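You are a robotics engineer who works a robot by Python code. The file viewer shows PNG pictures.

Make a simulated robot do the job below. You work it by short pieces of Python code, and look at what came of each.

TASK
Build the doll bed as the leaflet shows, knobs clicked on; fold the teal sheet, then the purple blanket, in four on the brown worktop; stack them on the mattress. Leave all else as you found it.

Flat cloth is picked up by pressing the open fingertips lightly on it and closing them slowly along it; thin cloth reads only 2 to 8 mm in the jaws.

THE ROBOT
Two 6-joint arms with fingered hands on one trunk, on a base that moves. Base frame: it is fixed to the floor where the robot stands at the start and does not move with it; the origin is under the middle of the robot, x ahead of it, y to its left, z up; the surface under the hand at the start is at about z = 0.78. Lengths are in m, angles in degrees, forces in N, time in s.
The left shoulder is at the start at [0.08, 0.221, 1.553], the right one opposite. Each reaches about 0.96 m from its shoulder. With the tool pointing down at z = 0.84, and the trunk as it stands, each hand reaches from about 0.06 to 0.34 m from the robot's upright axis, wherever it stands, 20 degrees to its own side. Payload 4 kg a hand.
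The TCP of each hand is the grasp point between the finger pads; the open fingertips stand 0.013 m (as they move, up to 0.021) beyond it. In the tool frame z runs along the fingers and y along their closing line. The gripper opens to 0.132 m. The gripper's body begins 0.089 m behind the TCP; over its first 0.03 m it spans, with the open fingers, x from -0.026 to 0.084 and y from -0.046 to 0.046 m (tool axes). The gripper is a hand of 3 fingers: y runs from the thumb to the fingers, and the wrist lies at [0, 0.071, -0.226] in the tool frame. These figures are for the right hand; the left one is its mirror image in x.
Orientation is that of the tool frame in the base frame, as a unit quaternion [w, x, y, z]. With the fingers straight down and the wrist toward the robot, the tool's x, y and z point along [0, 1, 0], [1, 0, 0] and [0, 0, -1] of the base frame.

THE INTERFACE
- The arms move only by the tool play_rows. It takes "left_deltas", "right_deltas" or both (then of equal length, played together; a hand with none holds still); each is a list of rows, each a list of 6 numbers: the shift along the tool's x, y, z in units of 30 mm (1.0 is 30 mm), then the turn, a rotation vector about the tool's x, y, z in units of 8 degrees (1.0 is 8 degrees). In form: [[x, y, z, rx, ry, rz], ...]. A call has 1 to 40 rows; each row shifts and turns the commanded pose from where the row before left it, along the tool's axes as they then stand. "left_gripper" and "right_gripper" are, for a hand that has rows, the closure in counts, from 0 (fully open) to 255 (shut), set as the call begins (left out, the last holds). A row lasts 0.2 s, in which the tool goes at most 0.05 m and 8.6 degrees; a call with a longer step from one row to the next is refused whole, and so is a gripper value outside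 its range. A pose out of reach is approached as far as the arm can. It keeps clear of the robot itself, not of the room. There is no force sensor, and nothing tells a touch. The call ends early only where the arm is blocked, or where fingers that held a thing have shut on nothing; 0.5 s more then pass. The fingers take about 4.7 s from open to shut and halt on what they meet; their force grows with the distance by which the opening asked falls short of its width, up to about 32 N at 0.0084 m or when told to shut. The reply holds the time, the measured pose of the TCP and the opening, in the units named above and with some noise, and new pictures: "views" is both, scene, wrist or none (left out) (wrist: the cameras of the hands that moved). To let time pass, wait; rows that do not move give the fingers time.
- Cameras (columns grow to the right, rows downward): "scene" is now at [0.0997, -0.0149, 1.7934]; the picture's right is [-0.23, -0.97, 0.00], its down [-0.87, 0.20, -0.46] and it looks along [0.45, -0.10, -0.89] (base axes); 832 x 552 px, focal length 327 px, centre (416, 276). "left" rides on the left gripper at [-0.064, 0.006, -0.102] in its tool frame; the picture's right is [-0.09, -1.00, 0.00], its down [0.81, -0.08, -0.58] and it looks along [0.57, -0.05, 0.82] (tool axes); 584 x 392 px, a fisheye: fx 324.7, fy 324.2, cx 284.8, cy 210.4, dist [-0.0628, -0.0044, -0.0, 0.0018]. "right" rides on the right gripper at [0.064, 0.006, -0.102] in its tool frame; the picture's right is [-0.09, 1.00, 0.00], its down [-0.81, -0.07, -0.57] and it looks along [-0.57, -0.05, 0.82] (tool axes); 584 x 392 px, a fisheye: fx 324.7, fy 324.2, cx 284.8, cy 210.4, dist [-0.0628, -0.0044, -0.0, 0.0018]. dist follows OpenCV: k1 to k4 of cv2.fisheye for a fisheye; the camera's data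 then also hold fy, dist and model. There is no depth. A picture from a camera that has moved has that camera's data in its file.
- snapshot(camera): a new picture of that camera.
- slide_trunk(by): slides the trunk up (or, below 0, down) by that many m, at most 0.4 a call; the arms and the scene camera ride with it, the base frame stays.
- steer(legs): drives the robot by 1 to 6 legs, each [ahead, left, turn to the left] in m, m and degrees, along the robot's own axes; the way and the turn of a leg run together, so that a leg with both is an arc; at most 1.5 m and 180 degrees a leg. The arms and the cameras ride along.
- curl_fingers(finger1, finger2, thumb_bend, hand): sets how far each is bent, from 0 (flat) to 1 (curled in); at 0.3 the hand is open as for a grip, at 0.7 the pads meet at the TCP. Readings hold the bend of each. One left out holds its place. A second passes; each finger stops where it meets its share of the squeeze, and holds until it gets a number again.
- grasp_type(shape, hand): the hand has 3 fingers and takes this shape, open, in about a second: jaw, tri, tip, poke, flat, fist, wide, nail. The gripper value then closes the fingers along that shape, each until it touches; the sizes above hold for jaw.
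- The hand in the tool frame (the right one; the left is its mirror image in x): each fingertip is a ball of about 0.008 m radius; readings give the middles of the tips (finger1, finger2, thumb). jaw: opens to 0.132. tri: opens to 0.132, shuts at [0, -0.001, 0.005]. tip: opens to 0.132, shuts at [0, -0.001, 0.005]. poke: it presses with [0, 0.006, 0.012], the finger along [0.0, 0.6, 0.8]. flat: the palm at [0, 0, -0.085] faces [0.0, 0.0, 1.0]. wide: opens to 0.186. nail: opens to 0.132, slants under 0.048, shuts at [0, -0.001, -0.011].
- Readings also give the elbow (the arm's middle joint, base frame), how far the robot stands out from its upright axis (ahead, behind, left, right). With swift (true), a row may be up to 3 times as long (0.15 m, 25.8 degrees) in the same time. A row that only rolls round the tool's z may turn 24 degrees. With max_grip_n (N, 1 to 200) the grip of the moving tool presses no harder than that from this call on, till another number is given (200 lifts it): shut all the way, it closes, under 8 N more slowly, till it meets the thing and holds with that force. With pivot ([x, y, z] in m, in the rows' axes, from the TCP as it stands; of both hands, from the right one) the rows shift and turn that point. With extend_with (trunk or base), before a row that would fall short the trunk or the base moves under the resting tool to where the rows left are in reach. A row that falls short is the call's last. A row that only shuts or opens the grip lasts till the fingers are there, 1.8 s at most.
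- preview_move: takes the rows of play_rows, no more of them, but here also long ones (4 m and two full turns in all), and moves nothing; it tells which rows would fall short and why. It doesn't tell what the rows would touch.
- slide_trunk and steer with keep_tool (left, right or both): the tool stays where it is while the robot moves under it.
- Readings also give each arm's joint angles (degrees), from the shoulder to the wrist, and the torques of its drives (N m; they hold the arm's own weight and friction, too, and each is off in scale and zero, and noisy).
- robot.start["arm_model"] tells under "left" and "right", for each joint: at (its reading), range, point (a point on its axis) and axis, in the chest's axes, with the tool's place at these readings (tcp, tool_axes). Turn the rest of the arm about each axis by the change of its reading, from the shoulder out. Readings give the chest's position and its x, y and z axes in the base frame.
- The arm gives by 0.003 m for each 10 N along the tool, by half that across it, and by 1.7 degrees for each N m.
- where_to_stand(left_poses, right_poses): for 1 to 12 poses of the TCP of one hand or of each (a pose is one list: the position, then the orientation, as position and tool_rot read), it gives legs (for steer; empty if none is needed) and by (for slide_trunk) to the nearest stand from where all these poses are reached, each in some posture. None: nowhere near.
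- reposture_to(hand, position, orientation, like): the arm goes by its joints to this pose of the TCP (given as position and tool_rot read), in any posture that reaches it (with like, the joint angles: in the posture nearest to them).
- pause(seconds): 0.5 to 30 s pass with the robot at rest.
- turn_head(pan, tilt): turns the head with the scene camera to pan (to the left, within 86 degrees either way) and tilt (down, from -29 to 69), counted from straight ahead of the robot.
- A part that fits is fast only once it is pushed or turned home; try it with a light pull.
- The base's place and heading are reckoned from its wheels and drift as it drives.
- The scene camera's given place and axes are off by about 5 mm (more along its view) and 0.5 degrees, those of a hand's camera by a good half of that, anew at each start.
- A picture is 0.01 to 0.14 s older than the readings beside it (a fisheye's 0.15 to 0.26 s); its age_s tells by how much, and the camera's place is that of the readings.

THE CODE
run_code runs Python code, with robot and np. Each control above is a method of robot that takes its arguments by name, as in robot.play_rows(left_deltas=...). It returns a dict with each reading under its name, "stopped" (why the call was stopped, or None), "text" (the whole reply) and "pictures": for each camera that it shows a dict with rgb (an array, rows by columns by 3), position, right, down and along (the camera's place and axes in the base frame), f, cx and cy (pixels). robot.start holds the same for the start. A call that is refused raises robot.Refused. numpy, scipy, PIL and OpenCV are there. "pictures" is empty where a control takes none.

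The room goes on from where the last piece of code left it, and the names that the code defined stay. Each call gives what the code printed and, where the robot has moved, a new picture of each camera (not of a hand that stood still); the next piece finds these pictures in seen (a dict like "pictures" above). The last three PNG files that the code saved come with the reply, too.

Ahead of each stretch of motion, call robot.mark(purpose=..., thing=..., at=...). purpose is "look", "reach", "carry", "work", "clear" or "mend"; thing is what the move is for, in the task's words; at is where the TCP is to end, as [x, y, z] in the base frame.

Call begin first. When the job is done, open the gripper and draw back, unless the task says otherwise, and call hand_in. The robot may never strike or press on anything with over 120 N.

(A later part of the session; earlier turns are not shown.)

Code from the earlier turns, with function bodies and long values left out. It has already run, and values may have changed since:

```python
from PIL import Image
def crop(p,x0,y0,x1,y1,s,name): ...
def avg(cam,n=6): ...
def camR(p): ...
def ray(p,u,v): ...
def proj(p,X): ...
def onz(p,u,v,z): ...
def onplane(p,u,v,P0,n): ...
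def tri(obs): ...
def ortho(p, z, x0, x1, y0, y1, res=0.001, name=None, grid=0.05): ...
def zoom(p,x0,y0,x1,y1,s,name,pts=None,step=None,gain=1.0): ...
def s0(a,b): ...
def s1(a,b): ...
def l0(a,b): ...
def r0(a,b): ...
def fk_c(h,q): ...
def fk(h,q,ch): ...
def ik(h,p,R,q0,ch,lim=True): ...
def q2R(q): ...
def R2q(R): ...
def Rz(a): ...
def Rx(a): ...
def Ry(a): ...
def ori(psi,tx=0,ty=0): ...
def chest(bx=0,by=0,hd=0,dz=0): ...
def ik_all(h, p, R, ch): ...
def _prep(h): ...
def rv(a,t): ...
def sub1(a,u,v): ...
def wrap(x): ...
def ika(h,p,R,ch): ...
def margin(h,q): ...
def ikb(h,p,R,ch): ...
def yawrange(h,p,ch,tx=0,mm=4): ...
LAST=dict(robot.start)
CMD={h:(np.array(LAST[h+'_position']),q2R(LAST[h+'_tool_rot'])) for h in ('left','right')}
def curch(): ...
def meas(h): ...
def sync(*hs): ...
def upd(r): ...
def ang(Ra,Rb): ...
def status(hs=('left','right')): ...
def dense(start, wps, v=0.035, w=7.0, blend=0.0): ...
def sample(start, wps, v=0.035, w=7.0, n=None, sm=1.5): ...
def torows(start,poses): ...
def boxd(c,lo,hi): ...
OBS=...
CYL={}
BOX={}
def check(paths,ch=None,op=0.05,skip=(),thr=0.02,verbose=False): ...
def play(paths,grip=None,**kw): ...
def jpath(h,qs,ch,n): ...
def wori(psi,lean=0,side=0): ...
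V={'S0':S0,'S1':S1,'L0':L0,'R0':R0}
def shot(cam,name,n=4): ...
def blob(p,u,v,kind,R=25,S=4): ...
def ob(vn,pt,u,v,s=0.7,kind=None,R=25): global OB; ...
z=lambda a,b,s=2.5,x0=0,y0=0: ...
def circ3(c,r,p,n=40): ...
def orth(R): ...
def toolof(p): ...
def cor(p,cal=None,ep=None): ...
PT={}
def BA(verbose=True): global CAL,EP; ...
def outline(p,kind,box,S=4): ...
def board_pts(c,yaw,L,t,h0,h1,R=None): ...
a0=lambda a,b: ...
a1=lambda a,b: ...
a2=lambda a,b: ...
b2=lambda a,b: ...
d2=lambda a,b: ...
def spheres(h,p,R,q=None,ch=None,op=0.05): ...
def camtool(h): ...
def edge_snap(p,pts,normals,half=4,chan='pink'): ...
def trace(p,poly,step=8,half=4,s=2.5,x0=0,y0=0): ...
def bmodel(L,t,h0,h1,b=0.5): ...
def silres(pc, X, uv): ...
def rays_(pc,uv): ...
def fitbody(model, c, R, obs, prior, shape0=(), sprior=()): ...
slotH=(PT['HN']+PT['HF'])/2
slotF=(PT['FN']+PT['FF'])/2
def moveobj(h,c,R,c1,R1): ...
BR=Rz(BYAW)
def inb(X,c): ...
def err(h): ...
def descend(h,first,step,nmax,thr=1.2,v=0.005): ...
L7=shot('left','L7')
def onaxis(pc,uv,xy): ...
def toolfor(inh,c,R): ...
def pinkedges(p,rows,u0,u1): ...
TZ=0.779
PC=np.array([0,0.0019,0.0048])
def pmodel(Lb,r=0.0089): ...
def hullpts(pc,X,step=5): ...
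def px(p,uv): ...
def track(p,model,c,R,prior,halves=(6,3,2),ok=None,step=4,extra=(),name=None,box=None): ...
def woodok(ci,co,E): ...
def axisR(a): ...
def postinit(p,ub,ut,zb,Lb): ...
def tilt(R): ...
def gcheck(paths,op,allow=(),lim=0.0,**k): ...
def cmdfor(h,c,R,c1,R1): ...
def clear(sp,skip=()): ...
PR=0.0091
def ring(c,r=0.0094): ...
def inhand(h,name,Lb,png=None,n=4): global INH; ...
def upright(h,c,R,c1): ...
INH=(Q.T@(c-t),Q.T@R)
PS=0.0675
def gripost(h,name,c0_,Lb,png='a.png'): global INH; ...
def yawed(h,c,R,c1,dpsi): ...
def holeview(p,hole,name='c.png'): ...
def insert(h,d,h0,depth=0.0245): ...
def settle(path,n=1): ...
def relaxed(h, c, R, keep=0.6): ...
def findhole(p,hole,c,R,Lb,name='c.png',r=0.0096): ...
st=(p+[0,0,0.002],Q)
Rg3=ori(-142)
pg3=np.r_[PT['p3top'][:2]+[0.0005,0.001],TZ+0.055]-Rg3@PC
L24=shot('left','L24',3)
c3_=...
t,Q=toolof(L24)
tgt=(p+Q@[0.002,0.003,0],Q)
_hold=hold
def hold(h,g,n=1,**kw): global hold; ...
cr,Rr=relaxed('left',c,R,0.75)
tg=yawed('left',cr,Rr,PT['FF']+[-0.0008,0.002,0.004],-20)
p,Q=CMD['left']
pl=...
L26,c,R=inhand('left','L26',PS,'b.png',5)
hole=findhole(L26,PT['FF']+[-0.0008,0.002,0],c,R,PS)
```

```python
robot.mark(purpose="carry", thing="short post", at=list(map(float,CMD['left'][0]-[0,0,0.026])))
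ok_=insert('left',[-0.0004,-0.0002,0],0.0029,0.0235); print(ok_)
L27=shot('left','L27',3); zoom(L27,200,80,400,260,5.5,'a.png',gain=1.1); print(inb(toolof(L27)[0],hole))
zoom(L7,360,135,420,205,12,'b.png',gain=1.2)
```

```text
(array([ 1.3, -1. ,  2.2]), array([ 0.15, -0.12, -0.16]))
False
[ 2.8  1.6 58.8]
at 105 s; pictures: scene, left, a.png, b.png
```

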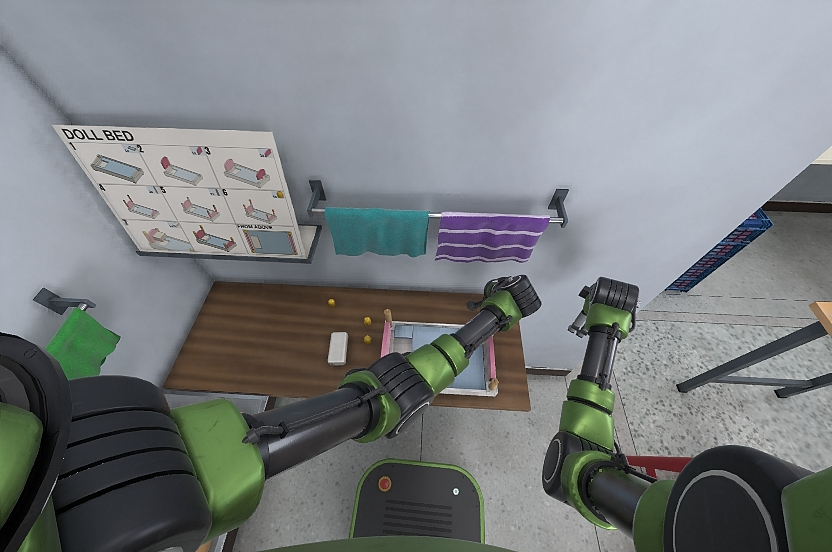

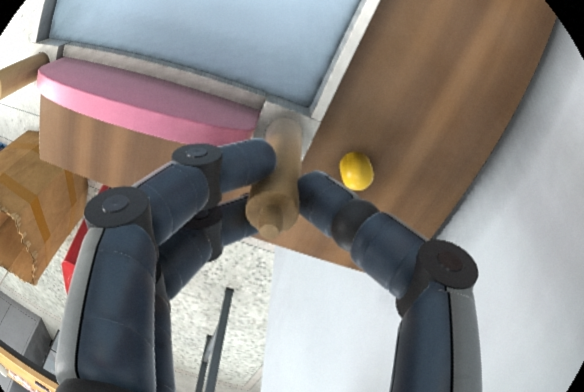

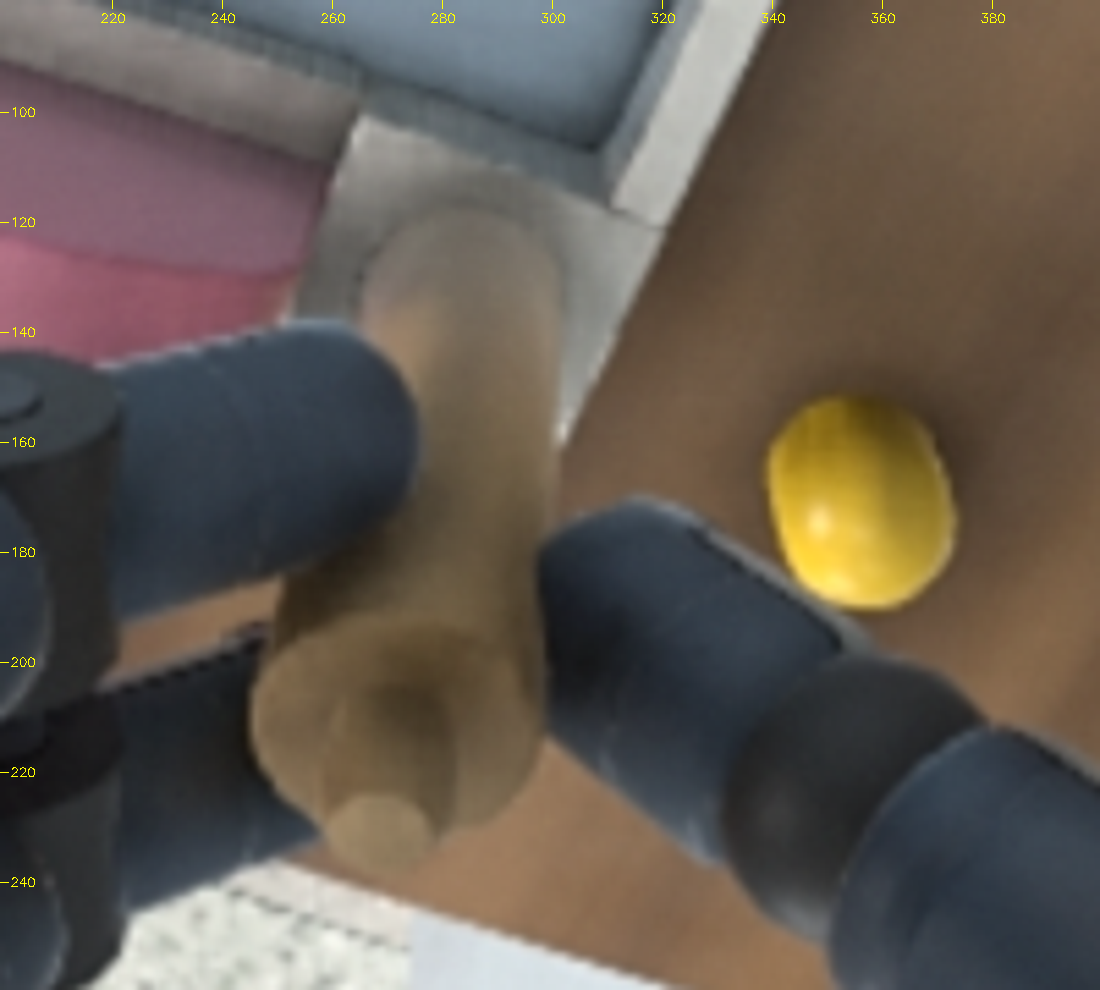

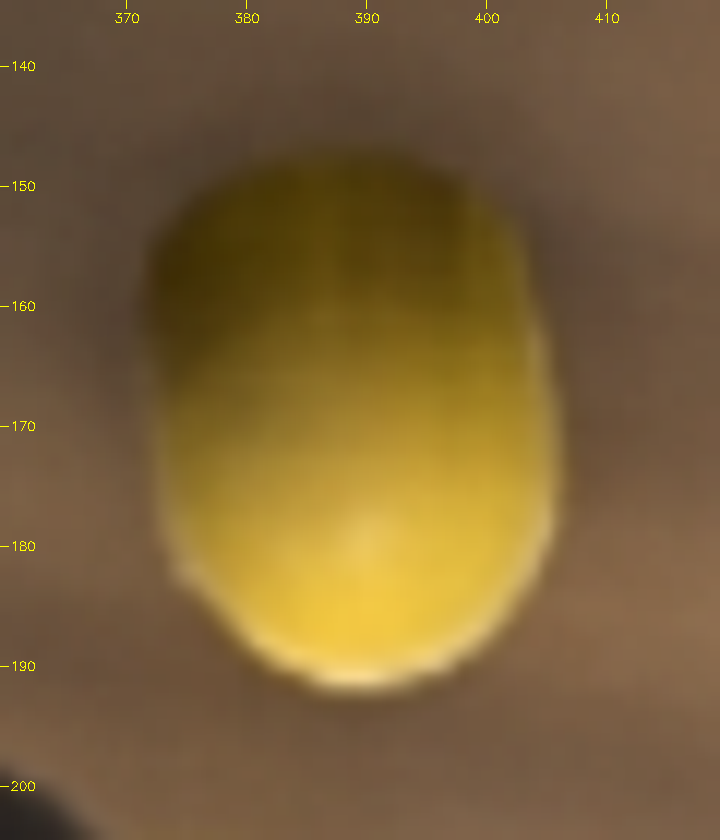

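```python
L27=shot('left','L27',8)
p,Q=CMD['left']
robot.mark(purpose="mend", thing="short post", at=list(map(float,p+[0,0,0.0052])))
play({'left':[(p+[0,0,0.003],Q),(p+[0,0,0.0052],Q),(p+[0,0,0.0052],Q),(p+[0,0,0.0052],Q)]}); print(err('left'))
L28=shot('left','L28',8)
def enh(p,b,s,name,pts=None):
    q=dict(p); a=np.asarray(p['rgb'],float); sub=a[b[1]:b[3],b[0]:b[2]]; lo,hi=np.percentile(sub,1),np.percentile(sub,97); q['rgb']=np.clip((a-lo)/(hi-lo)*255,0,255); return zoom(q,*b,s,name,pts)
enh(L27,(255,98,315,148),16,'a.png',proj(cor(L27),ring(hole,0.0096))); enh(L28,(255,98,315,148),16,'b.png',proj(cor(L28),ring(hole,0.0096)))
print(inb(toolof(L26)[0],hole),inb(toolof(L28)[0],hole))
```

```text
(array([ 0.5, -0.4, -1.3]), array([ 0.22,  0.01, -0.13]))
[ 2.1  2.8 62.5] [ 2.   2.3 60.4]
at 106 s; pictures: scene, a.png, b.png
```

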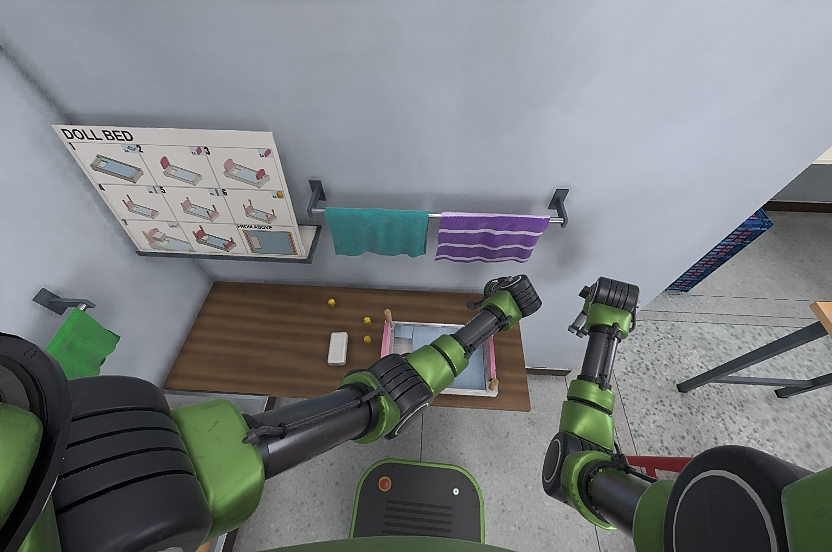

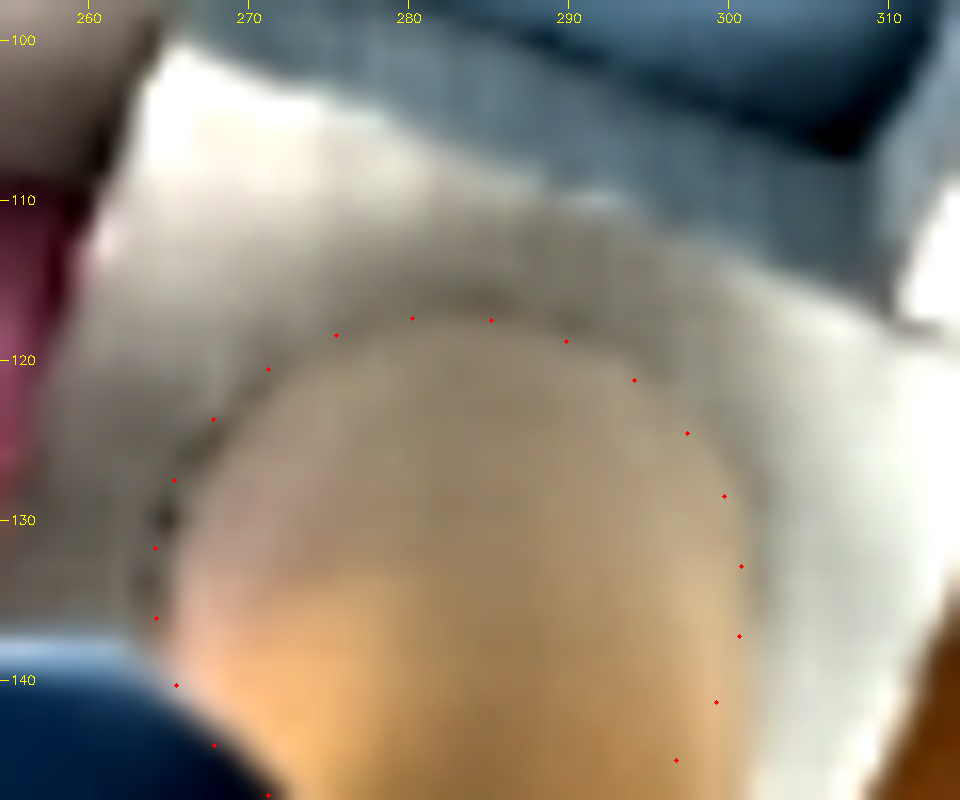

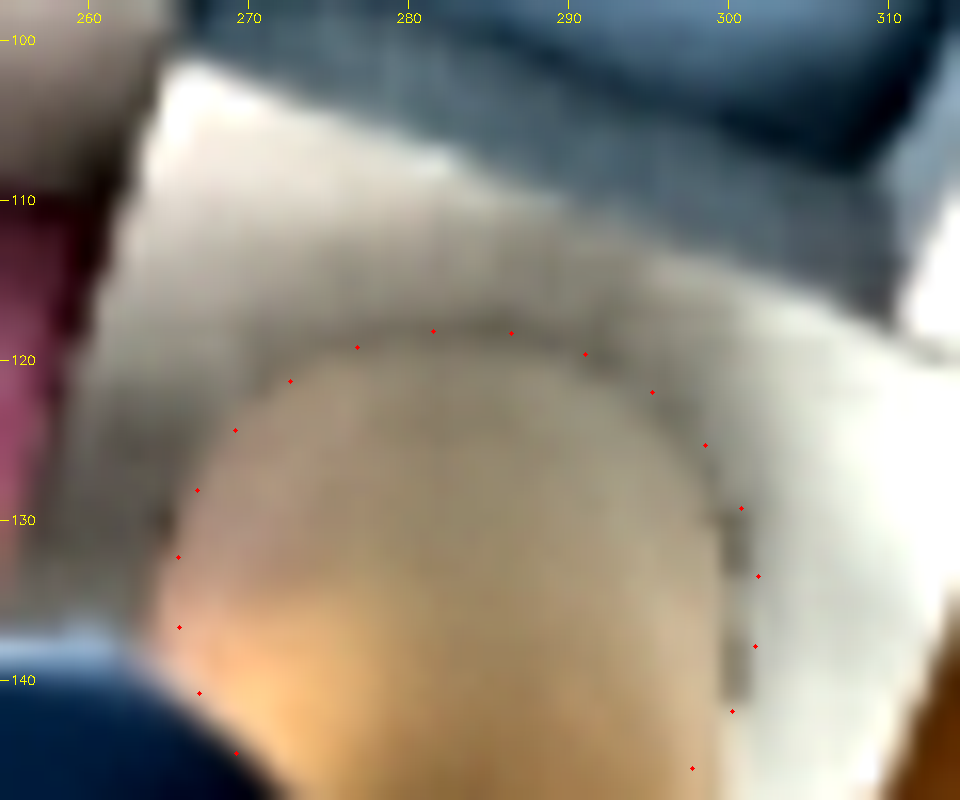

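```python
p,Q=CMD['left']; d=Q@[0.0011,-0.0003,0]; d[2]=0
robot.mark(purpose="carry", thing="short post", at=list(map(float,p+d-[0,0,0.024])))
play({'left':[(p+d,Q)]*3}); e0=err('left'); print(e0)
L29=shot('left','L29',8); enh(L29,(255,98,315,148),16,'a.png',proj(cor(L29),ring(hole,0.0096)))
p,Q=CMD['left']
play({'left':[(p-[0,0,0.0015],Q),(p-[0,0,0.0035],Q),(p-[0,0,0.0055],Q)]}); e=err('left'); print(e)
if e[0][2]<0.2:
    p,Q=CMD['left']; play({'left':sample(CMD['left'],[(p-[0,0,0.0185],Q,0.006)],sm=1)}); print(err('left'))
L30=shot('left','L30',3); zoom(L30,200,80,400,260,5.5,'b.png',gain=1.1); print(inb(toolof(L30)[0],hole))
```

```text
(array([-0.2, -0.5, -1.3]), array([ 0.22,  0.01, -0.14]))
(array([ 0.9, -0.8, -1. ]), array([ 0.18,  0.  , -0.14]))
(array([ 0.5, -0.4, -0.6]), array([ 0.23,  0.02, -0.11]))
[ 2.6  1.3 37.1]
at 109 s; pictures: scene, left, a.png, b.png
```

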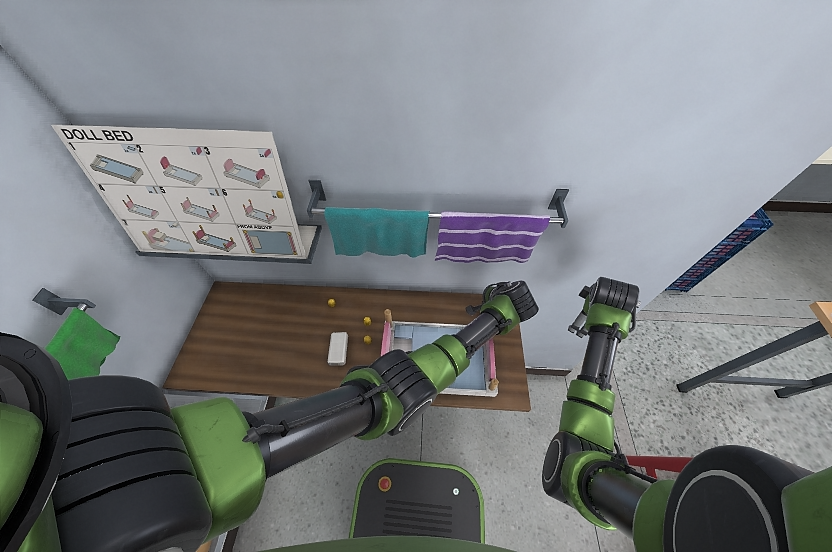

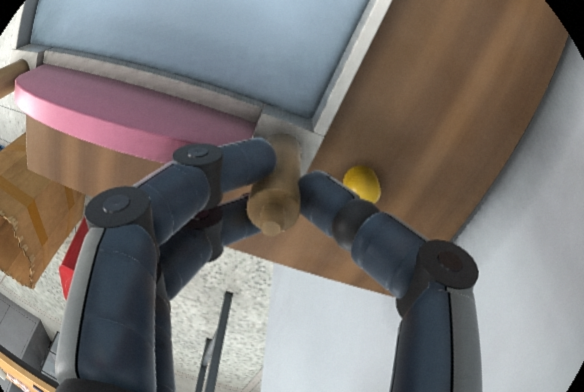

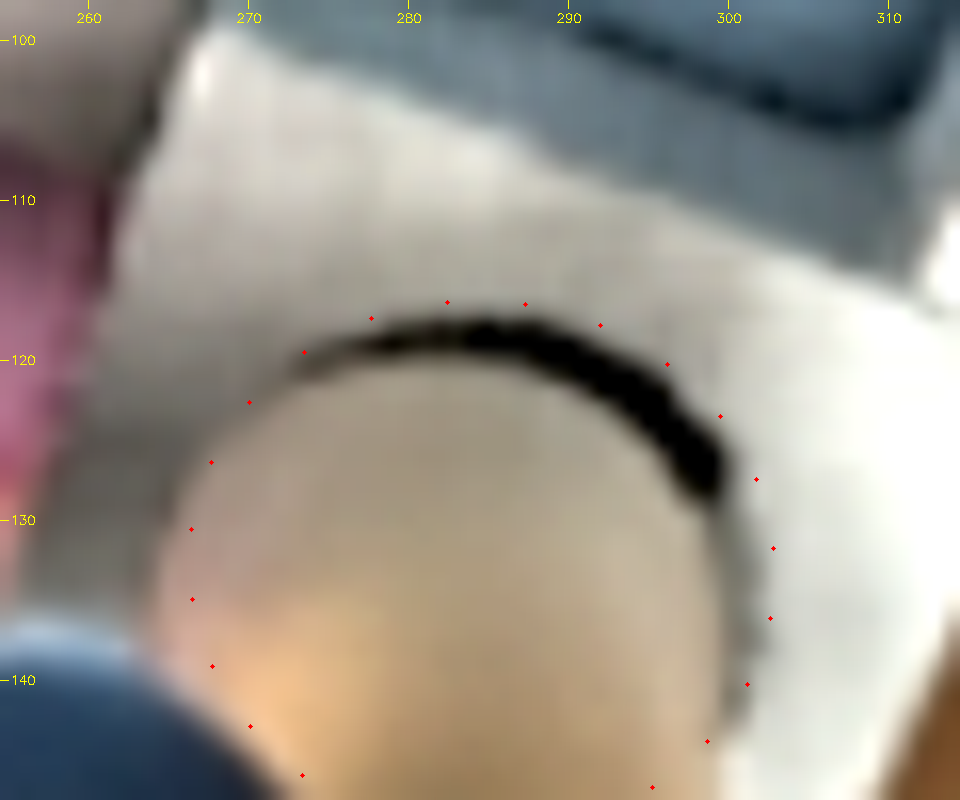

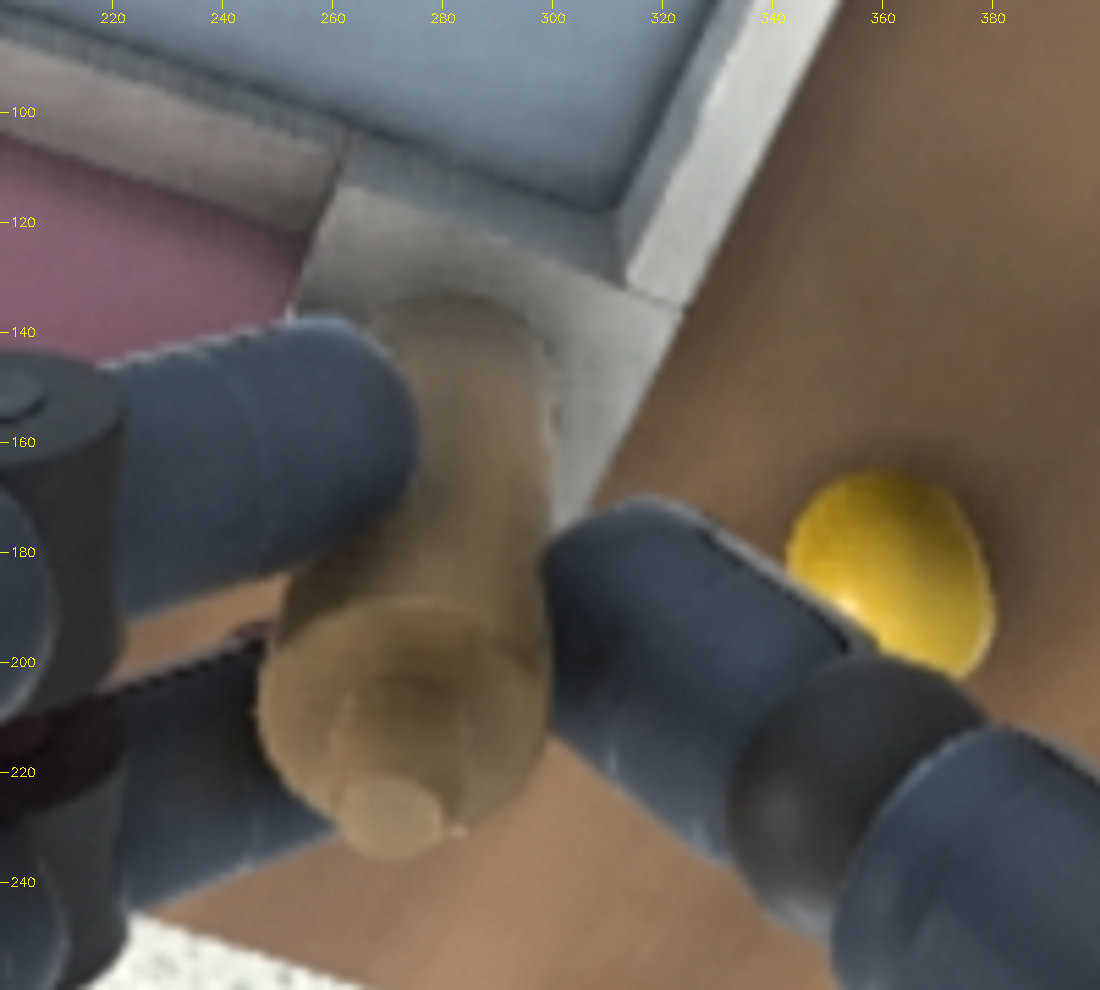

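```python
def kmodel(r,hc,hd):
    a=np.linspace(0,2*np.pi,24,endpoint=False); o=[np.c_[r*np.cos(a),r*np.sin(a),np.zeros(24)]]
    for e in np.radians([0,15,30,45,60,75,88]): o.append(np.c_[r*np.cos(e)*np.cos(a),r*np.cos(e)*np.sin(a),np.full(24,hc+hd*np.sin(e))])
    return np.vstack(o)
def knobok(ci,co,E): return ((ci[:,0]+ci[:,1])/2-ci[:,2]>0.55*ci[:,0])&~((co[:,2]>co[:,0]+4)&(co.max(1)<125))
KS=np.array([0.010,0.014,0.010]); ims=[]; KP={}
for kn,vs in (('kA',['L4','L7','L14','L19','L0']),('kD',['L26','R18','R1']),('kB',['L4','L14','L19','L0']),('kC',['L4','L1','L16','L18'])):
    obs=[]; c0_=np.r_[PT[kn][:2],TZ]
    for vn in vs:
        c,R,o=track(V[vn],lambda:kmodel(*KS),c0_,np.eye(3),[.003,.003,.001,1e-4,1e-4,1e-4],ok=knobok,step=3,halves=(4,3),name='t.png'); obs.append(o)
    c,R,sh=fitbody(kmodel,c0_,np.eye(3),obs,[.003,.003,.0003,1e-4,1e-4,1e-4],KS,(.002,.004,.003)); print(kn,c,sh); KP[kn]=c
    if kn=='kA': KS=sh
for vn,kn in(('L7','kA'),('L14','kA'),('L26','kD')):
    uv=proj(cor(V[vn]),kmodel(*KS)+KP[kn]); u,v=uv.mean(0).astype(int); ims.append(zoom(V[vn],u-28,v-32,u+28,v+32,8,None,uv,gain=1.2))
Image.fromarray(np.hstack(ims)).save('a.png')
```

```text
rms 0.53 px sd mm [1.1 0.6 1.4] deg [0.01 0.01 0.01] n 36
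rms 0.52 px sd mm [0.9 0.4 0.8] deg [0.01 0.01 0.01] n 42
rms 0.53 px sd mm [1.5 0.3 1.3] deg [0.01 0.01 0.01] n 33
rms 0.57 px sd mm [1.5 0.8 1.2] deg [0.01 0.01 0.01] n 34
rms 0.26 px sd mm [0.2 0.2 1.8] deg [0.01 0.01 0.01] n 32
rms 0.47 px sd mm [0.1 0.1 0.2] deg [0.01 0.01 0.01]
kA [0.6171 0.1954 0.7793] [0.011  0.0127 0.0118]
rms 0.33 px sd mm [0.4 0.5 1.1] deg [0.01 0.01 0.01] n 34
rms 0.28 px sd mm [1.4 0.2 1. ] deg [0.01 0.01 0.01] n 21
rms 0.15 px sd mm [0.6 0.4 1. ] deg [0.01 0.01 0.01] n 18
rms 0.74 px sd mm [0.2 0.1 0.4] deg [0.01 0.01 0.01]
kD [ 0.724  -0.1813  0.7788] [0.0117 0.008  0.0177]
rms 0.30 px sd mm [1.  0.5 0.9] deg [0.01 0.01 0.01] n 31
rms 0.32 px sd mm [1.3 0.2 0.8] deg [0.01 0.01 0.01] n 28
rms 0.37 px sd mm [1.4 0.5 0.8] deg [0.01 0.01 0.01] n 28
rms 0.13 px sd mm [0.3 0.2 0.9] deg [0.01 0.01 0.01] n 33
rms 0.38 px sd mm [0.2 0.1 0.2] deg [0.01 0.01 0.01]
kB [0.6792 0.2071 0.7792] [0.0108 0.014  0.0101]
rms 0.27 px sd mm [1.3 1.1 0.9] deg [0.01 0.01 0.01] n 23
rms 0.19 px sd mm [0.6 0.4 0.9] deg [0.01 0.01 0.01] n 24
rms 0.27 px sd mm [1.3 0.8 0.9] deg [0.01 0.01 0.01] n 21
rms 0.23 px sd mm [1.5 0.9 0.9] deg [0.01 0.01 0.01] n 22
rms 0.43 px sd mm [0.4 0.3 0.3] deg [0.01 0.01 0.01]
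kC [0.735  0.3357 0.7792] [0.0109 0.0132 0.0111]
at 109 s; pictures: t.png, a.png
```

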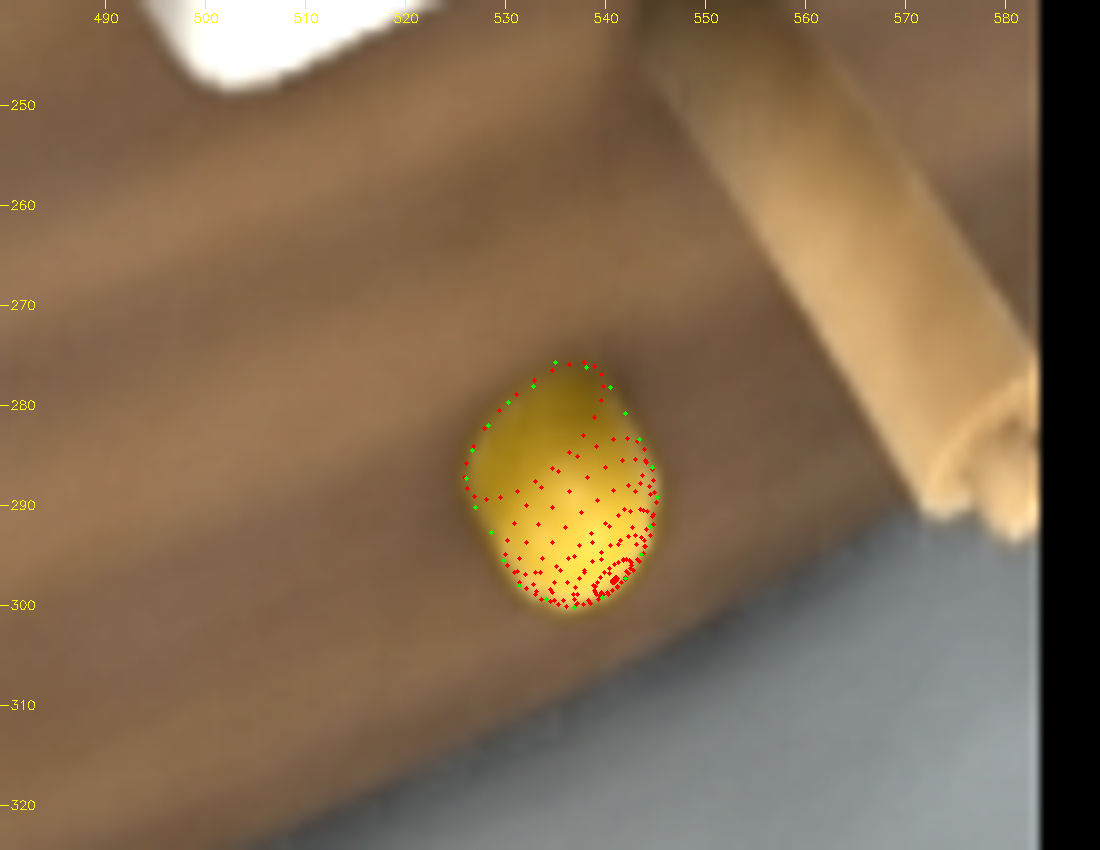

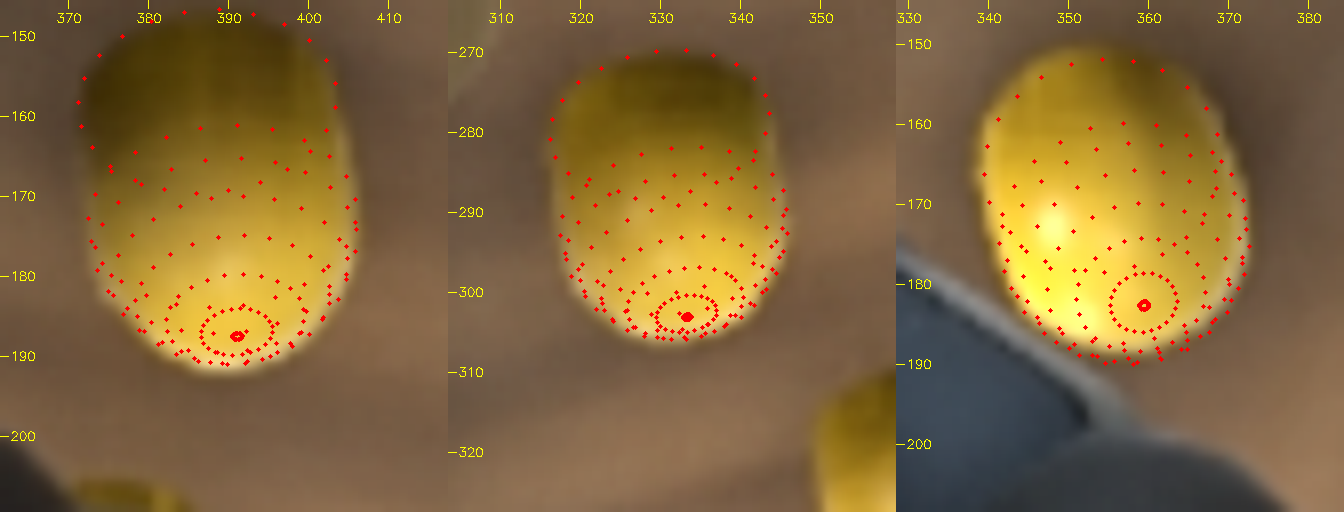

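```python
KS=np.array([0.0109,0.0132,0.0111]); KP['kD']=np.array([0.7238,-0.1822,TZ])
CYL['post3']=(PT['FF'][0],PT['FF'][1],0.879,0.009)
BOX.clear()
_clear2=clear
BEDC=(slotH+slotF)/2
def clear(sp,skip=()):
    best=_clear2(sp,skip)
    for c,r,n in sp:
        l=BR.T@(c-BEDC); d=min(boxd(l,[-0.099,-0.163,-0.046],[0.099,0.163,-0.022]),boxd(np.abs(l)*[1,1,0]+[0,0,l[2]],[0,0.132,-0.046],[0.099,0.163,0]),boxd(np.abs(l)*[1,1,0]+[0,0,l[2]],[0.092,0,-0.046],[0.099,0.163,-0.002]))-r
        if 'bed' not in best or d<best['bed'][0]: best['bed']=(d,n)
    return best
BOX['pillow']=([0.528,0.248,TZ],[0.638,0.312,0.81])
KC=np.array([0,0.0015,0.0048]); GK=0.0098
def scan(h,pt,psis,lean=0,op=0.034,skip=('table',)):
    for psi in psis:
        R=ori(psi,lean); p=np.array(pt)-R@KC; q=ikb(h,p,R,curch())
        if q is None: print(h,psi,'unreach'); continue
        b=clear(spheres(h,p,R,q,curch(),op),skip); print(h,psi,lean,'m',round(margin(h,q)),'elbow',round(q[3]),{k:(round(float(v[0]),3),v[1]) for k,v in b.items() if v[0]<0.012 and k not in skip})
scan('right',KP['kD']+[0,0,GK],(105,112,120,128))
scan('left',KP['kB']+[0,0,GK],(-140,-150,-160)); scan('left',KP['kA']+[0,0,GK],(-140,-150,-160))
for l in(0,6,12): scan('left',KP['kC']+[0,0,GK],(-135,-145,-155),l)
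print('place'); scan('right',np.r_[PT['FF'][:2],0.879],(105,120,135),op=0.018); scan('left',np.r_[PT['HF'][:2],0.921],(-120,-140,-160),op=0.018); scan('left',np.r_[PT['HN'][:2],0.921],(-120,-140,-160),op=0.018); scan('left',np.r_[PT['FN'][:2],0.879],(-140,-160),op=0.018)
```

```text
right 105 0 m 40 elbow 46 {'rail': (-0.022, 'wrist'), 'post3': (0.009, 'cam')}
right 112 0 m 44 elbow 49 {'rail': (-0.016, 'wrist'), 'bed': (0.009, 'fing')}
right 120 0 m 48 elbow 52 {'rail': (-0.008, 'wrist'), 'post3': (0.011, 'knuckle'), 'bed': (0.004, 'fing')}
right 128 0 m 53 elbow 55 {'rail': (-0.0, 'wrist'), 'post3': (0.004, 'knuckle'), 'bed': (0.0, 'fing')}
left -140 0 m 53 elbow 71 {}
left -150 0 m 41 elbow 73 {}
left -160 0 m 27 elbow 74 {}
left -140 0 m 54 elbow 83 {'hb': (0.01, 'knuckle'), 'bed': (0.006, 'fing')}
left -150 0 m 43 elbow 84 {'bed': (0.011, 'fing')}
left -160 0 m 30 elbow 86 {}
left -135 0 m 45 elbow 55 {'rail': (-0.017, 'wrist'), 'shelf': (-0.018, 'wrist')}
left -145 0 m 31 elbow 57 {'rail': (-0.011, 'wrist'), 'shelf': (-0.022, 'wrist')}
left -155 0 m 15 elbow 58 {'wall': (0.012, 'knuckle'), 'rail': (-0.005, 'wrist'), 'shelf': (-0.025, 'wrist')}
left -135 6 m 52 elbow 58 {'rail': (0.002, 'wrist'), 'shelf': (0.001, 'wrist')}
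left -145 6 m 37 elbow 61 {'rail': (0.011, 'wrist'), 'shelf': (-0.005, 'wrist')}
left -155 6 m 19 elbow 62 {'shelf': (-0.007, 'wrist')}
left -135 12 m 58 elbow 60 {}
left -145 12 m 46 elbow 63 {}
left -155 12 m 26 elbow 65 {}
place
right 105 0 m 21 elbow 82 {'post3': (0.002, 'tip')}
right 120 0 m 30 elbow 86 {'post3': (0.002, 'tip')}
right 135 0 m 39 elbow 89 {'post3': (0.002, 'tip')}
left -120 0 m 22 elbow 92 {'post4': (0.002, 'tip')}
left -140 0 m 33 elbow 97 {'post4': (0.002, 'tip')}
left -160 0 m 29 elbow 100 {'post4': (0.002, 'tip')}
left -120 0 m 13 elbow 117 {'post1': (0.002, 'tip')}
left -140 0 m 26 elbow 120 {'post1': (0.002, 'tip')}
left -160 0 m 24 elbow 123 {'post1': (0.002, 'tip')}
left -140 0 m 16 elbow 74 {'post2': (0.002, 'tip')}
left -160 0 m 28 elbow 80 {'post2': (0.002, 'tip')}
at 109 s; pictures: none, as the robot has not moved
```

```python
OBS.pop('rail'); OBS.update(teal=([-0.085,0.02,1.043],[0,0.30,1.23]),purple=([-0.09,-0.29,1.056],[0,0.02,1.23]))
for k in('kA','kB','kC','kD'): CYL[k]=(KP[k][0],KP[k][1],0.80,0.011)
p,Q=CMD['left']; st=(p+[0,0,0.002],Q)
RgB=ori(-152); pgB=KP['kB']+[0,0,GK]-RgB@KC
RgD=ori(121); pgD=KP['kD']+[0,0,GK]-RgD@KC
pl=sample(st,[(p+[0,0,0.038],Q,0.018),([0.625,-0.06,0.945],ori(-160)),([0.61,0.17,0.955],ori(-154)),(pgB+[-0.025,0.012,0.09],ori(-152,3),0.035),(pgB+[0,0,0.03],RgB,0.025)],v=0.045,n=20)
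pr=[CMD['right']]*6+sample(CMD['right'],[(pgD+[-0.015,-0.07,0.06],ori(128,8)),(pgD+[0,0,0.028],ori(121,5),0.025)],n=14)
gcheck({'left':pl+sample(pl[-1],[(pgB,RgB)]),'right':pr+sample(pr[-1],[(pgD,RgD)])},0.036,allow=('fb',))
robot.mark(purpose="clear", thing="short post", at=list(map(float,p)))
play({'left':[(p,Q),(p+[0,0,0.001],Q),st]},grip={'left':208}); print(LAST['left_opening'])
robot.mark(purpose="reach", thing="knob", at=list(map(float,pgD)))
play({'left':settle(pl),'right':settle(pr)},grip={'left':185,'right':185}); print(err('left'),err('right'))
KPR=[.003,.003,.00005,1e-4,1e-4,1e-4]
R26=shot('right','R26',3); L31=shot('left','L31',3)
cD,_,_=track(R26,lambda:kmodel(*KS),KP['kD'],np.eye(3),KPR,ok=knobok,step=3,name='a.png'); cB,_,_=track(L31,lambda:kmodel(*KS),KP['kB'],np.eye(3),KPR,ok=knobok,step=3,name='b.png'); print(cD-KP['kD'],cB-KP['kB'])
```

```text
left 23 rows; joint margin ((29.3), 12, array([ -12.,   -2.,    0.,  110.,  -24.,  -76., -143.])) max step 10 | near: {'table': (0.002, 'tip', 22), 'post3': (0.009, 'tip', 1), 'kA': (0.008, 'fing', 22), 'kB': (0.009, 'tip', 22), 'fb': (0.006, 'tip', 0)}
right 23 rows; joint margin ((4.3), 5, array([  19.,    8.,    0.,   93.,   -8.,  -62., -168.])) max step 8 | near: {'purple': (-0.002, 'wrist', 20), 'post3': (-0.003, 'knuckle', 16), 'kD': (0.009, 'tip', 22), 'bed': (0.003, 'fing', 22), 'table': (0.002, 'tip', 22)}
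hand-hand (0.075, 1, 'wrist', 'arm')
Traceback (most recent call last):
  File "code76", line 9, in <module>
    gcheck({'left':pl+sample(pl[-1],[(pgB,RgB)]),'right':pr+sample(pr[-1],[(pgD,RgD)])},0.036,allow=('fb',))
    ~~~~~~^^^^^^^^^^^^^^^^^^^^^^^^^^^^^^^^^^^^^^^^^^^^^^^^^^^^^^^^^^^^^^^^^^^^^^^^^^^^^^^^^^^^^^^^^^^^^^^^^^
  File "code52", line 42, in gcheck
    assert not bad,'check failed'
           ^^^^^^^
AssertionError: check failed
at 109 s; pictures: none, as the robot has not moved
```

```python
_sph=spheres
def spheres(*a,**k): return [(c,0.048 if n=='wrist' else r,n) for c,r,n in _sph(*a,**k)]
RgD=ori(117); pgD=KP['kD']+[0,0,GK]-RgD@KC
pr=[CMD['right']]*6+sample(CMD['right'],[(pgD+[-0.005,-0.07,0.05],ori(122,7)),(pgD+[0.001,-0.003,0.027],ori(117,5),0.025)],n=14)
gcheck({'left':pl+sample(pl[-1],[(pgB,RgB)]),'right':pr+sample(pr[-1],[(pgD,RgD)])},0.036,allow=('fb',))
robot.mark(purpose="clear", thing="short post", at=list(map(float,p)))
play({'left':[(p,Q),(p+[0,0,0.001],Q),st]},grip={'left':208}); print(LAST['left_opening'])
robot.mark(purpose="reach", thing="knob", at=list(map(float,pgD)))
play({'left':settle(pl),'right':settle(pr)},grip={'left':185,'right':185}); print(err('left'),err('right'))
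KPR=[.003,.003,.00005,1e-4,1e-4,1e-4]
R26=shot('right','R26',3); L31=shot('left','L31',3)
cD,_,_=track(R26,lambda:kmodel(*KS),KP['kD'],np.eye(3),KPR,ok=knobok,step=3,name='a.png'); cB,_,_=track(L31,lambda:kmodel(*KS),KP['kB'],np.eye(3),KPR,ok=knobok,step=3,name='b.png'); print(cD-KP['kD'],cB-KP['kB'])
```

```text
left 23 rows; joint margin ((29.3), 12, array([ -12.,   -2.,    0.,  110.,  -24.,  -76., -143.])) max step 10 | near: {'table': (0.002, 'tip', 22), 'post3': (0.009, 'tip', 1), 'kA': (0.008, 'fing', 22), 'kB': (0.009, 'tip', 22), 'fb': (0.006, 'tip', 0)}
right 23 rows; joint margin ((4.3), 5, array([  19.,    8.,    0.,   93.,   -8.,  -62., -168.])) max step 8 | near: {'purple': (0.0, 'wrist', 19), 'post3': (0.004, 'knuckle', 17), 'kD': (0.008, 'tip', 21), 'bed': (0.006, 'fing', 22), 'table': (0.002, 'tip', 22)}
hand-hand (0.083, 1, 'wrist', 'arm')
0.0237
(array([-0.3,  0.1,  0.1]), array([0.27, 0.11, 0.09])) (array([0.9, 0.2, 0.5]), array([ 0.13, -0.06,  0.23]))
rms 0.46 px sd mm [0.1 0.1 0.1] deg [0.01 0.01 0.01] n 52
rms 0.45 px sd mm [0.1 0.1 0.1] deg [0.01 0.01 0.01] n 36
[-0.0001 -0.0009  0.    ] [-0.0003 -0.0008  0.    ]
at 116 s; pictures: scene, right, left, a.png, b.png
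```

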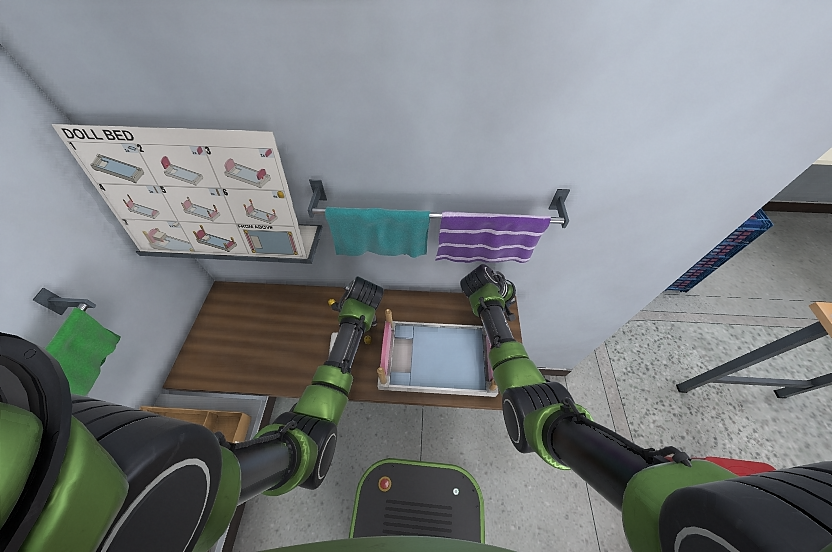

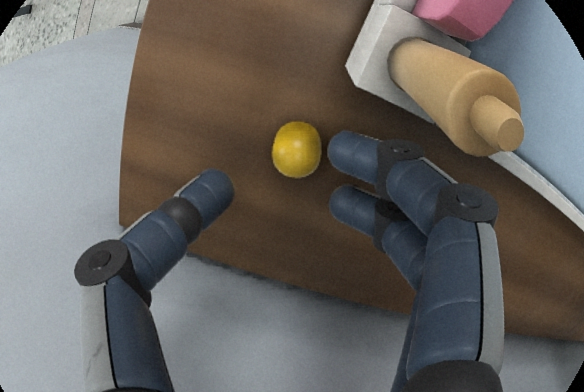

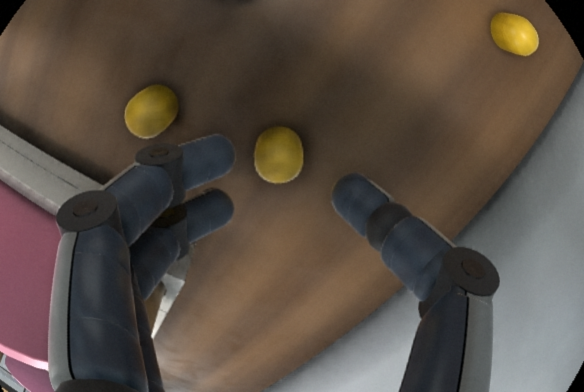

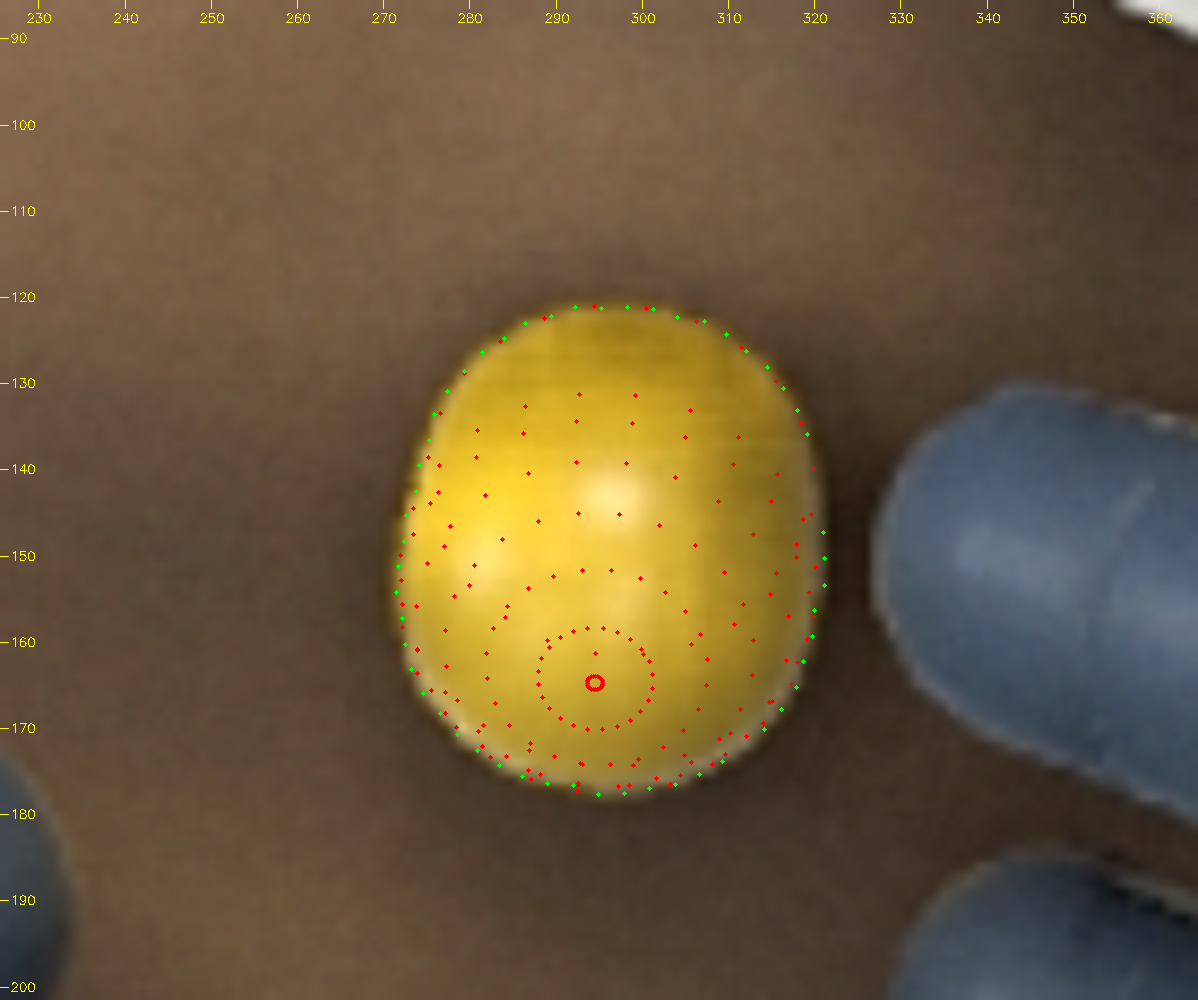

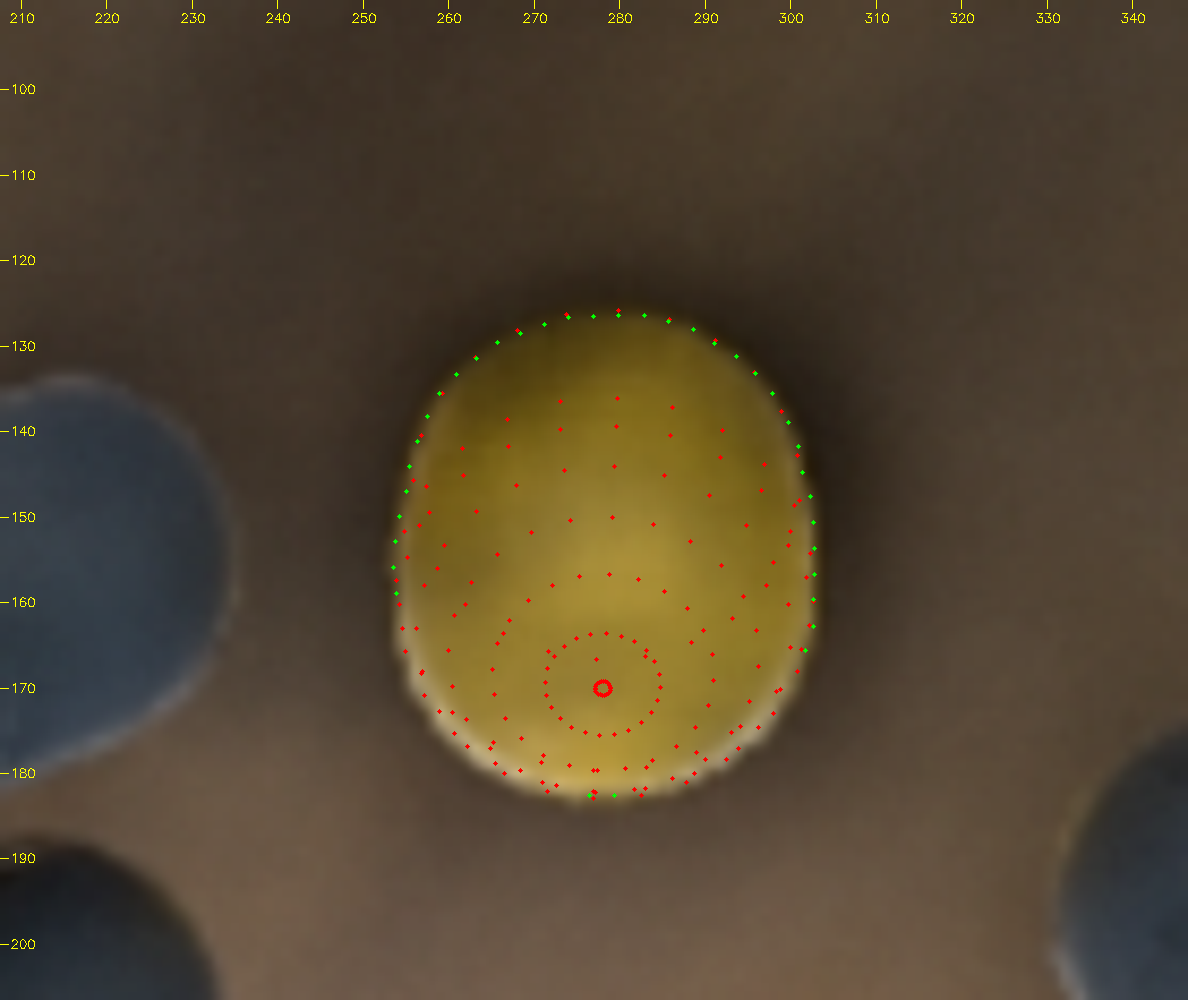

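```python
eL=err('left')[0]/1000; eR=err('right')[0]/1000
pgB=cB+[0,0,GK]-RgB@(KC+[0.0006,0,0])-eL; pgD=cD+[0,0,GK]-RgD@KC-eR
pl=sample(CMD['left'],[(pgB,RgB,0.01)],n=5); pr=sample(CMD['right'],[(pgD,RgD,0.01)],n=5)
play({'left':settle(pl),'right':settle(pr)}); print(err('left'),err('right'))
R27=shot('right','R27',3); L32=shot('left','L32',3)
hold(['left','right'],226,3); print(LAST['left_opening'],LAST['left_fingertips'],LAST['right_opening'],LAST['right_fingertips'],err('left'),err('right'))
R28=shot('right','R28',5); L33=shot('left','L33',5)
KPR2=[.003,.003,.0002,.1,.1,1e-4]
cD2,RD2,_=track(R28,lambda:kmodel(*KS),cD+[0,0,0.0004],np.eye(3),KPR2,ok=knobok,step=2,name='a.png',halves=(4,3,2)); cB2,RB2,_=track(L33,lambda:kmodel(*KS),cB+[0,0,0.0004],np.eye(3),KPR2,ok=knobok,step=2,name='b.png',halves=(4,3,2)); print(cD2-cD,tilt(RD2),cB2-cB,tilt(RB2))
zoom(R26,375,20,535,170,7,'c.png',gain=1.1)
```

```text
(array([0.9, 0.4, 0.2]), array([0.28, 0.11, 0.05])) (array([0.3, 0.1, 0.8]), array([ 0.03,  0.17, -0.12]))
0.0168 [[-0.0118, 0.0131, 0.0048], [0.0114, 0.0138, 0.005], [0.0003, -0.0148, 0.0035]] 0.0162 [[0.0111, 0.0158, 0.0041], [-0.0122, 0.0156, 0.0058], [-0.0002, -0.0155, 0.0036]] (array([0.8, 0.4, 0.1]), array([0.27, 0.1 , 0.06])) (array([0.2, 0.2, 0.5]), array([ 0.06,  0.17, -0.16]))
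rms 0.40 px sd mm [0.2 0.1 0.4] deg [0.92 1.59 0.01] n 56
rms 0.38 px sd mm [0.3 0.3 0.2] deg [3.04 2.42 0.01] n 41
[-0.0012  0.0011  0.0007] [3.91 1.59] [0.     0.0002 0.0004] [ 1.34 -3.46]
at 119 s; pictures: scene, right, left, a.png, b.png, c.png
```

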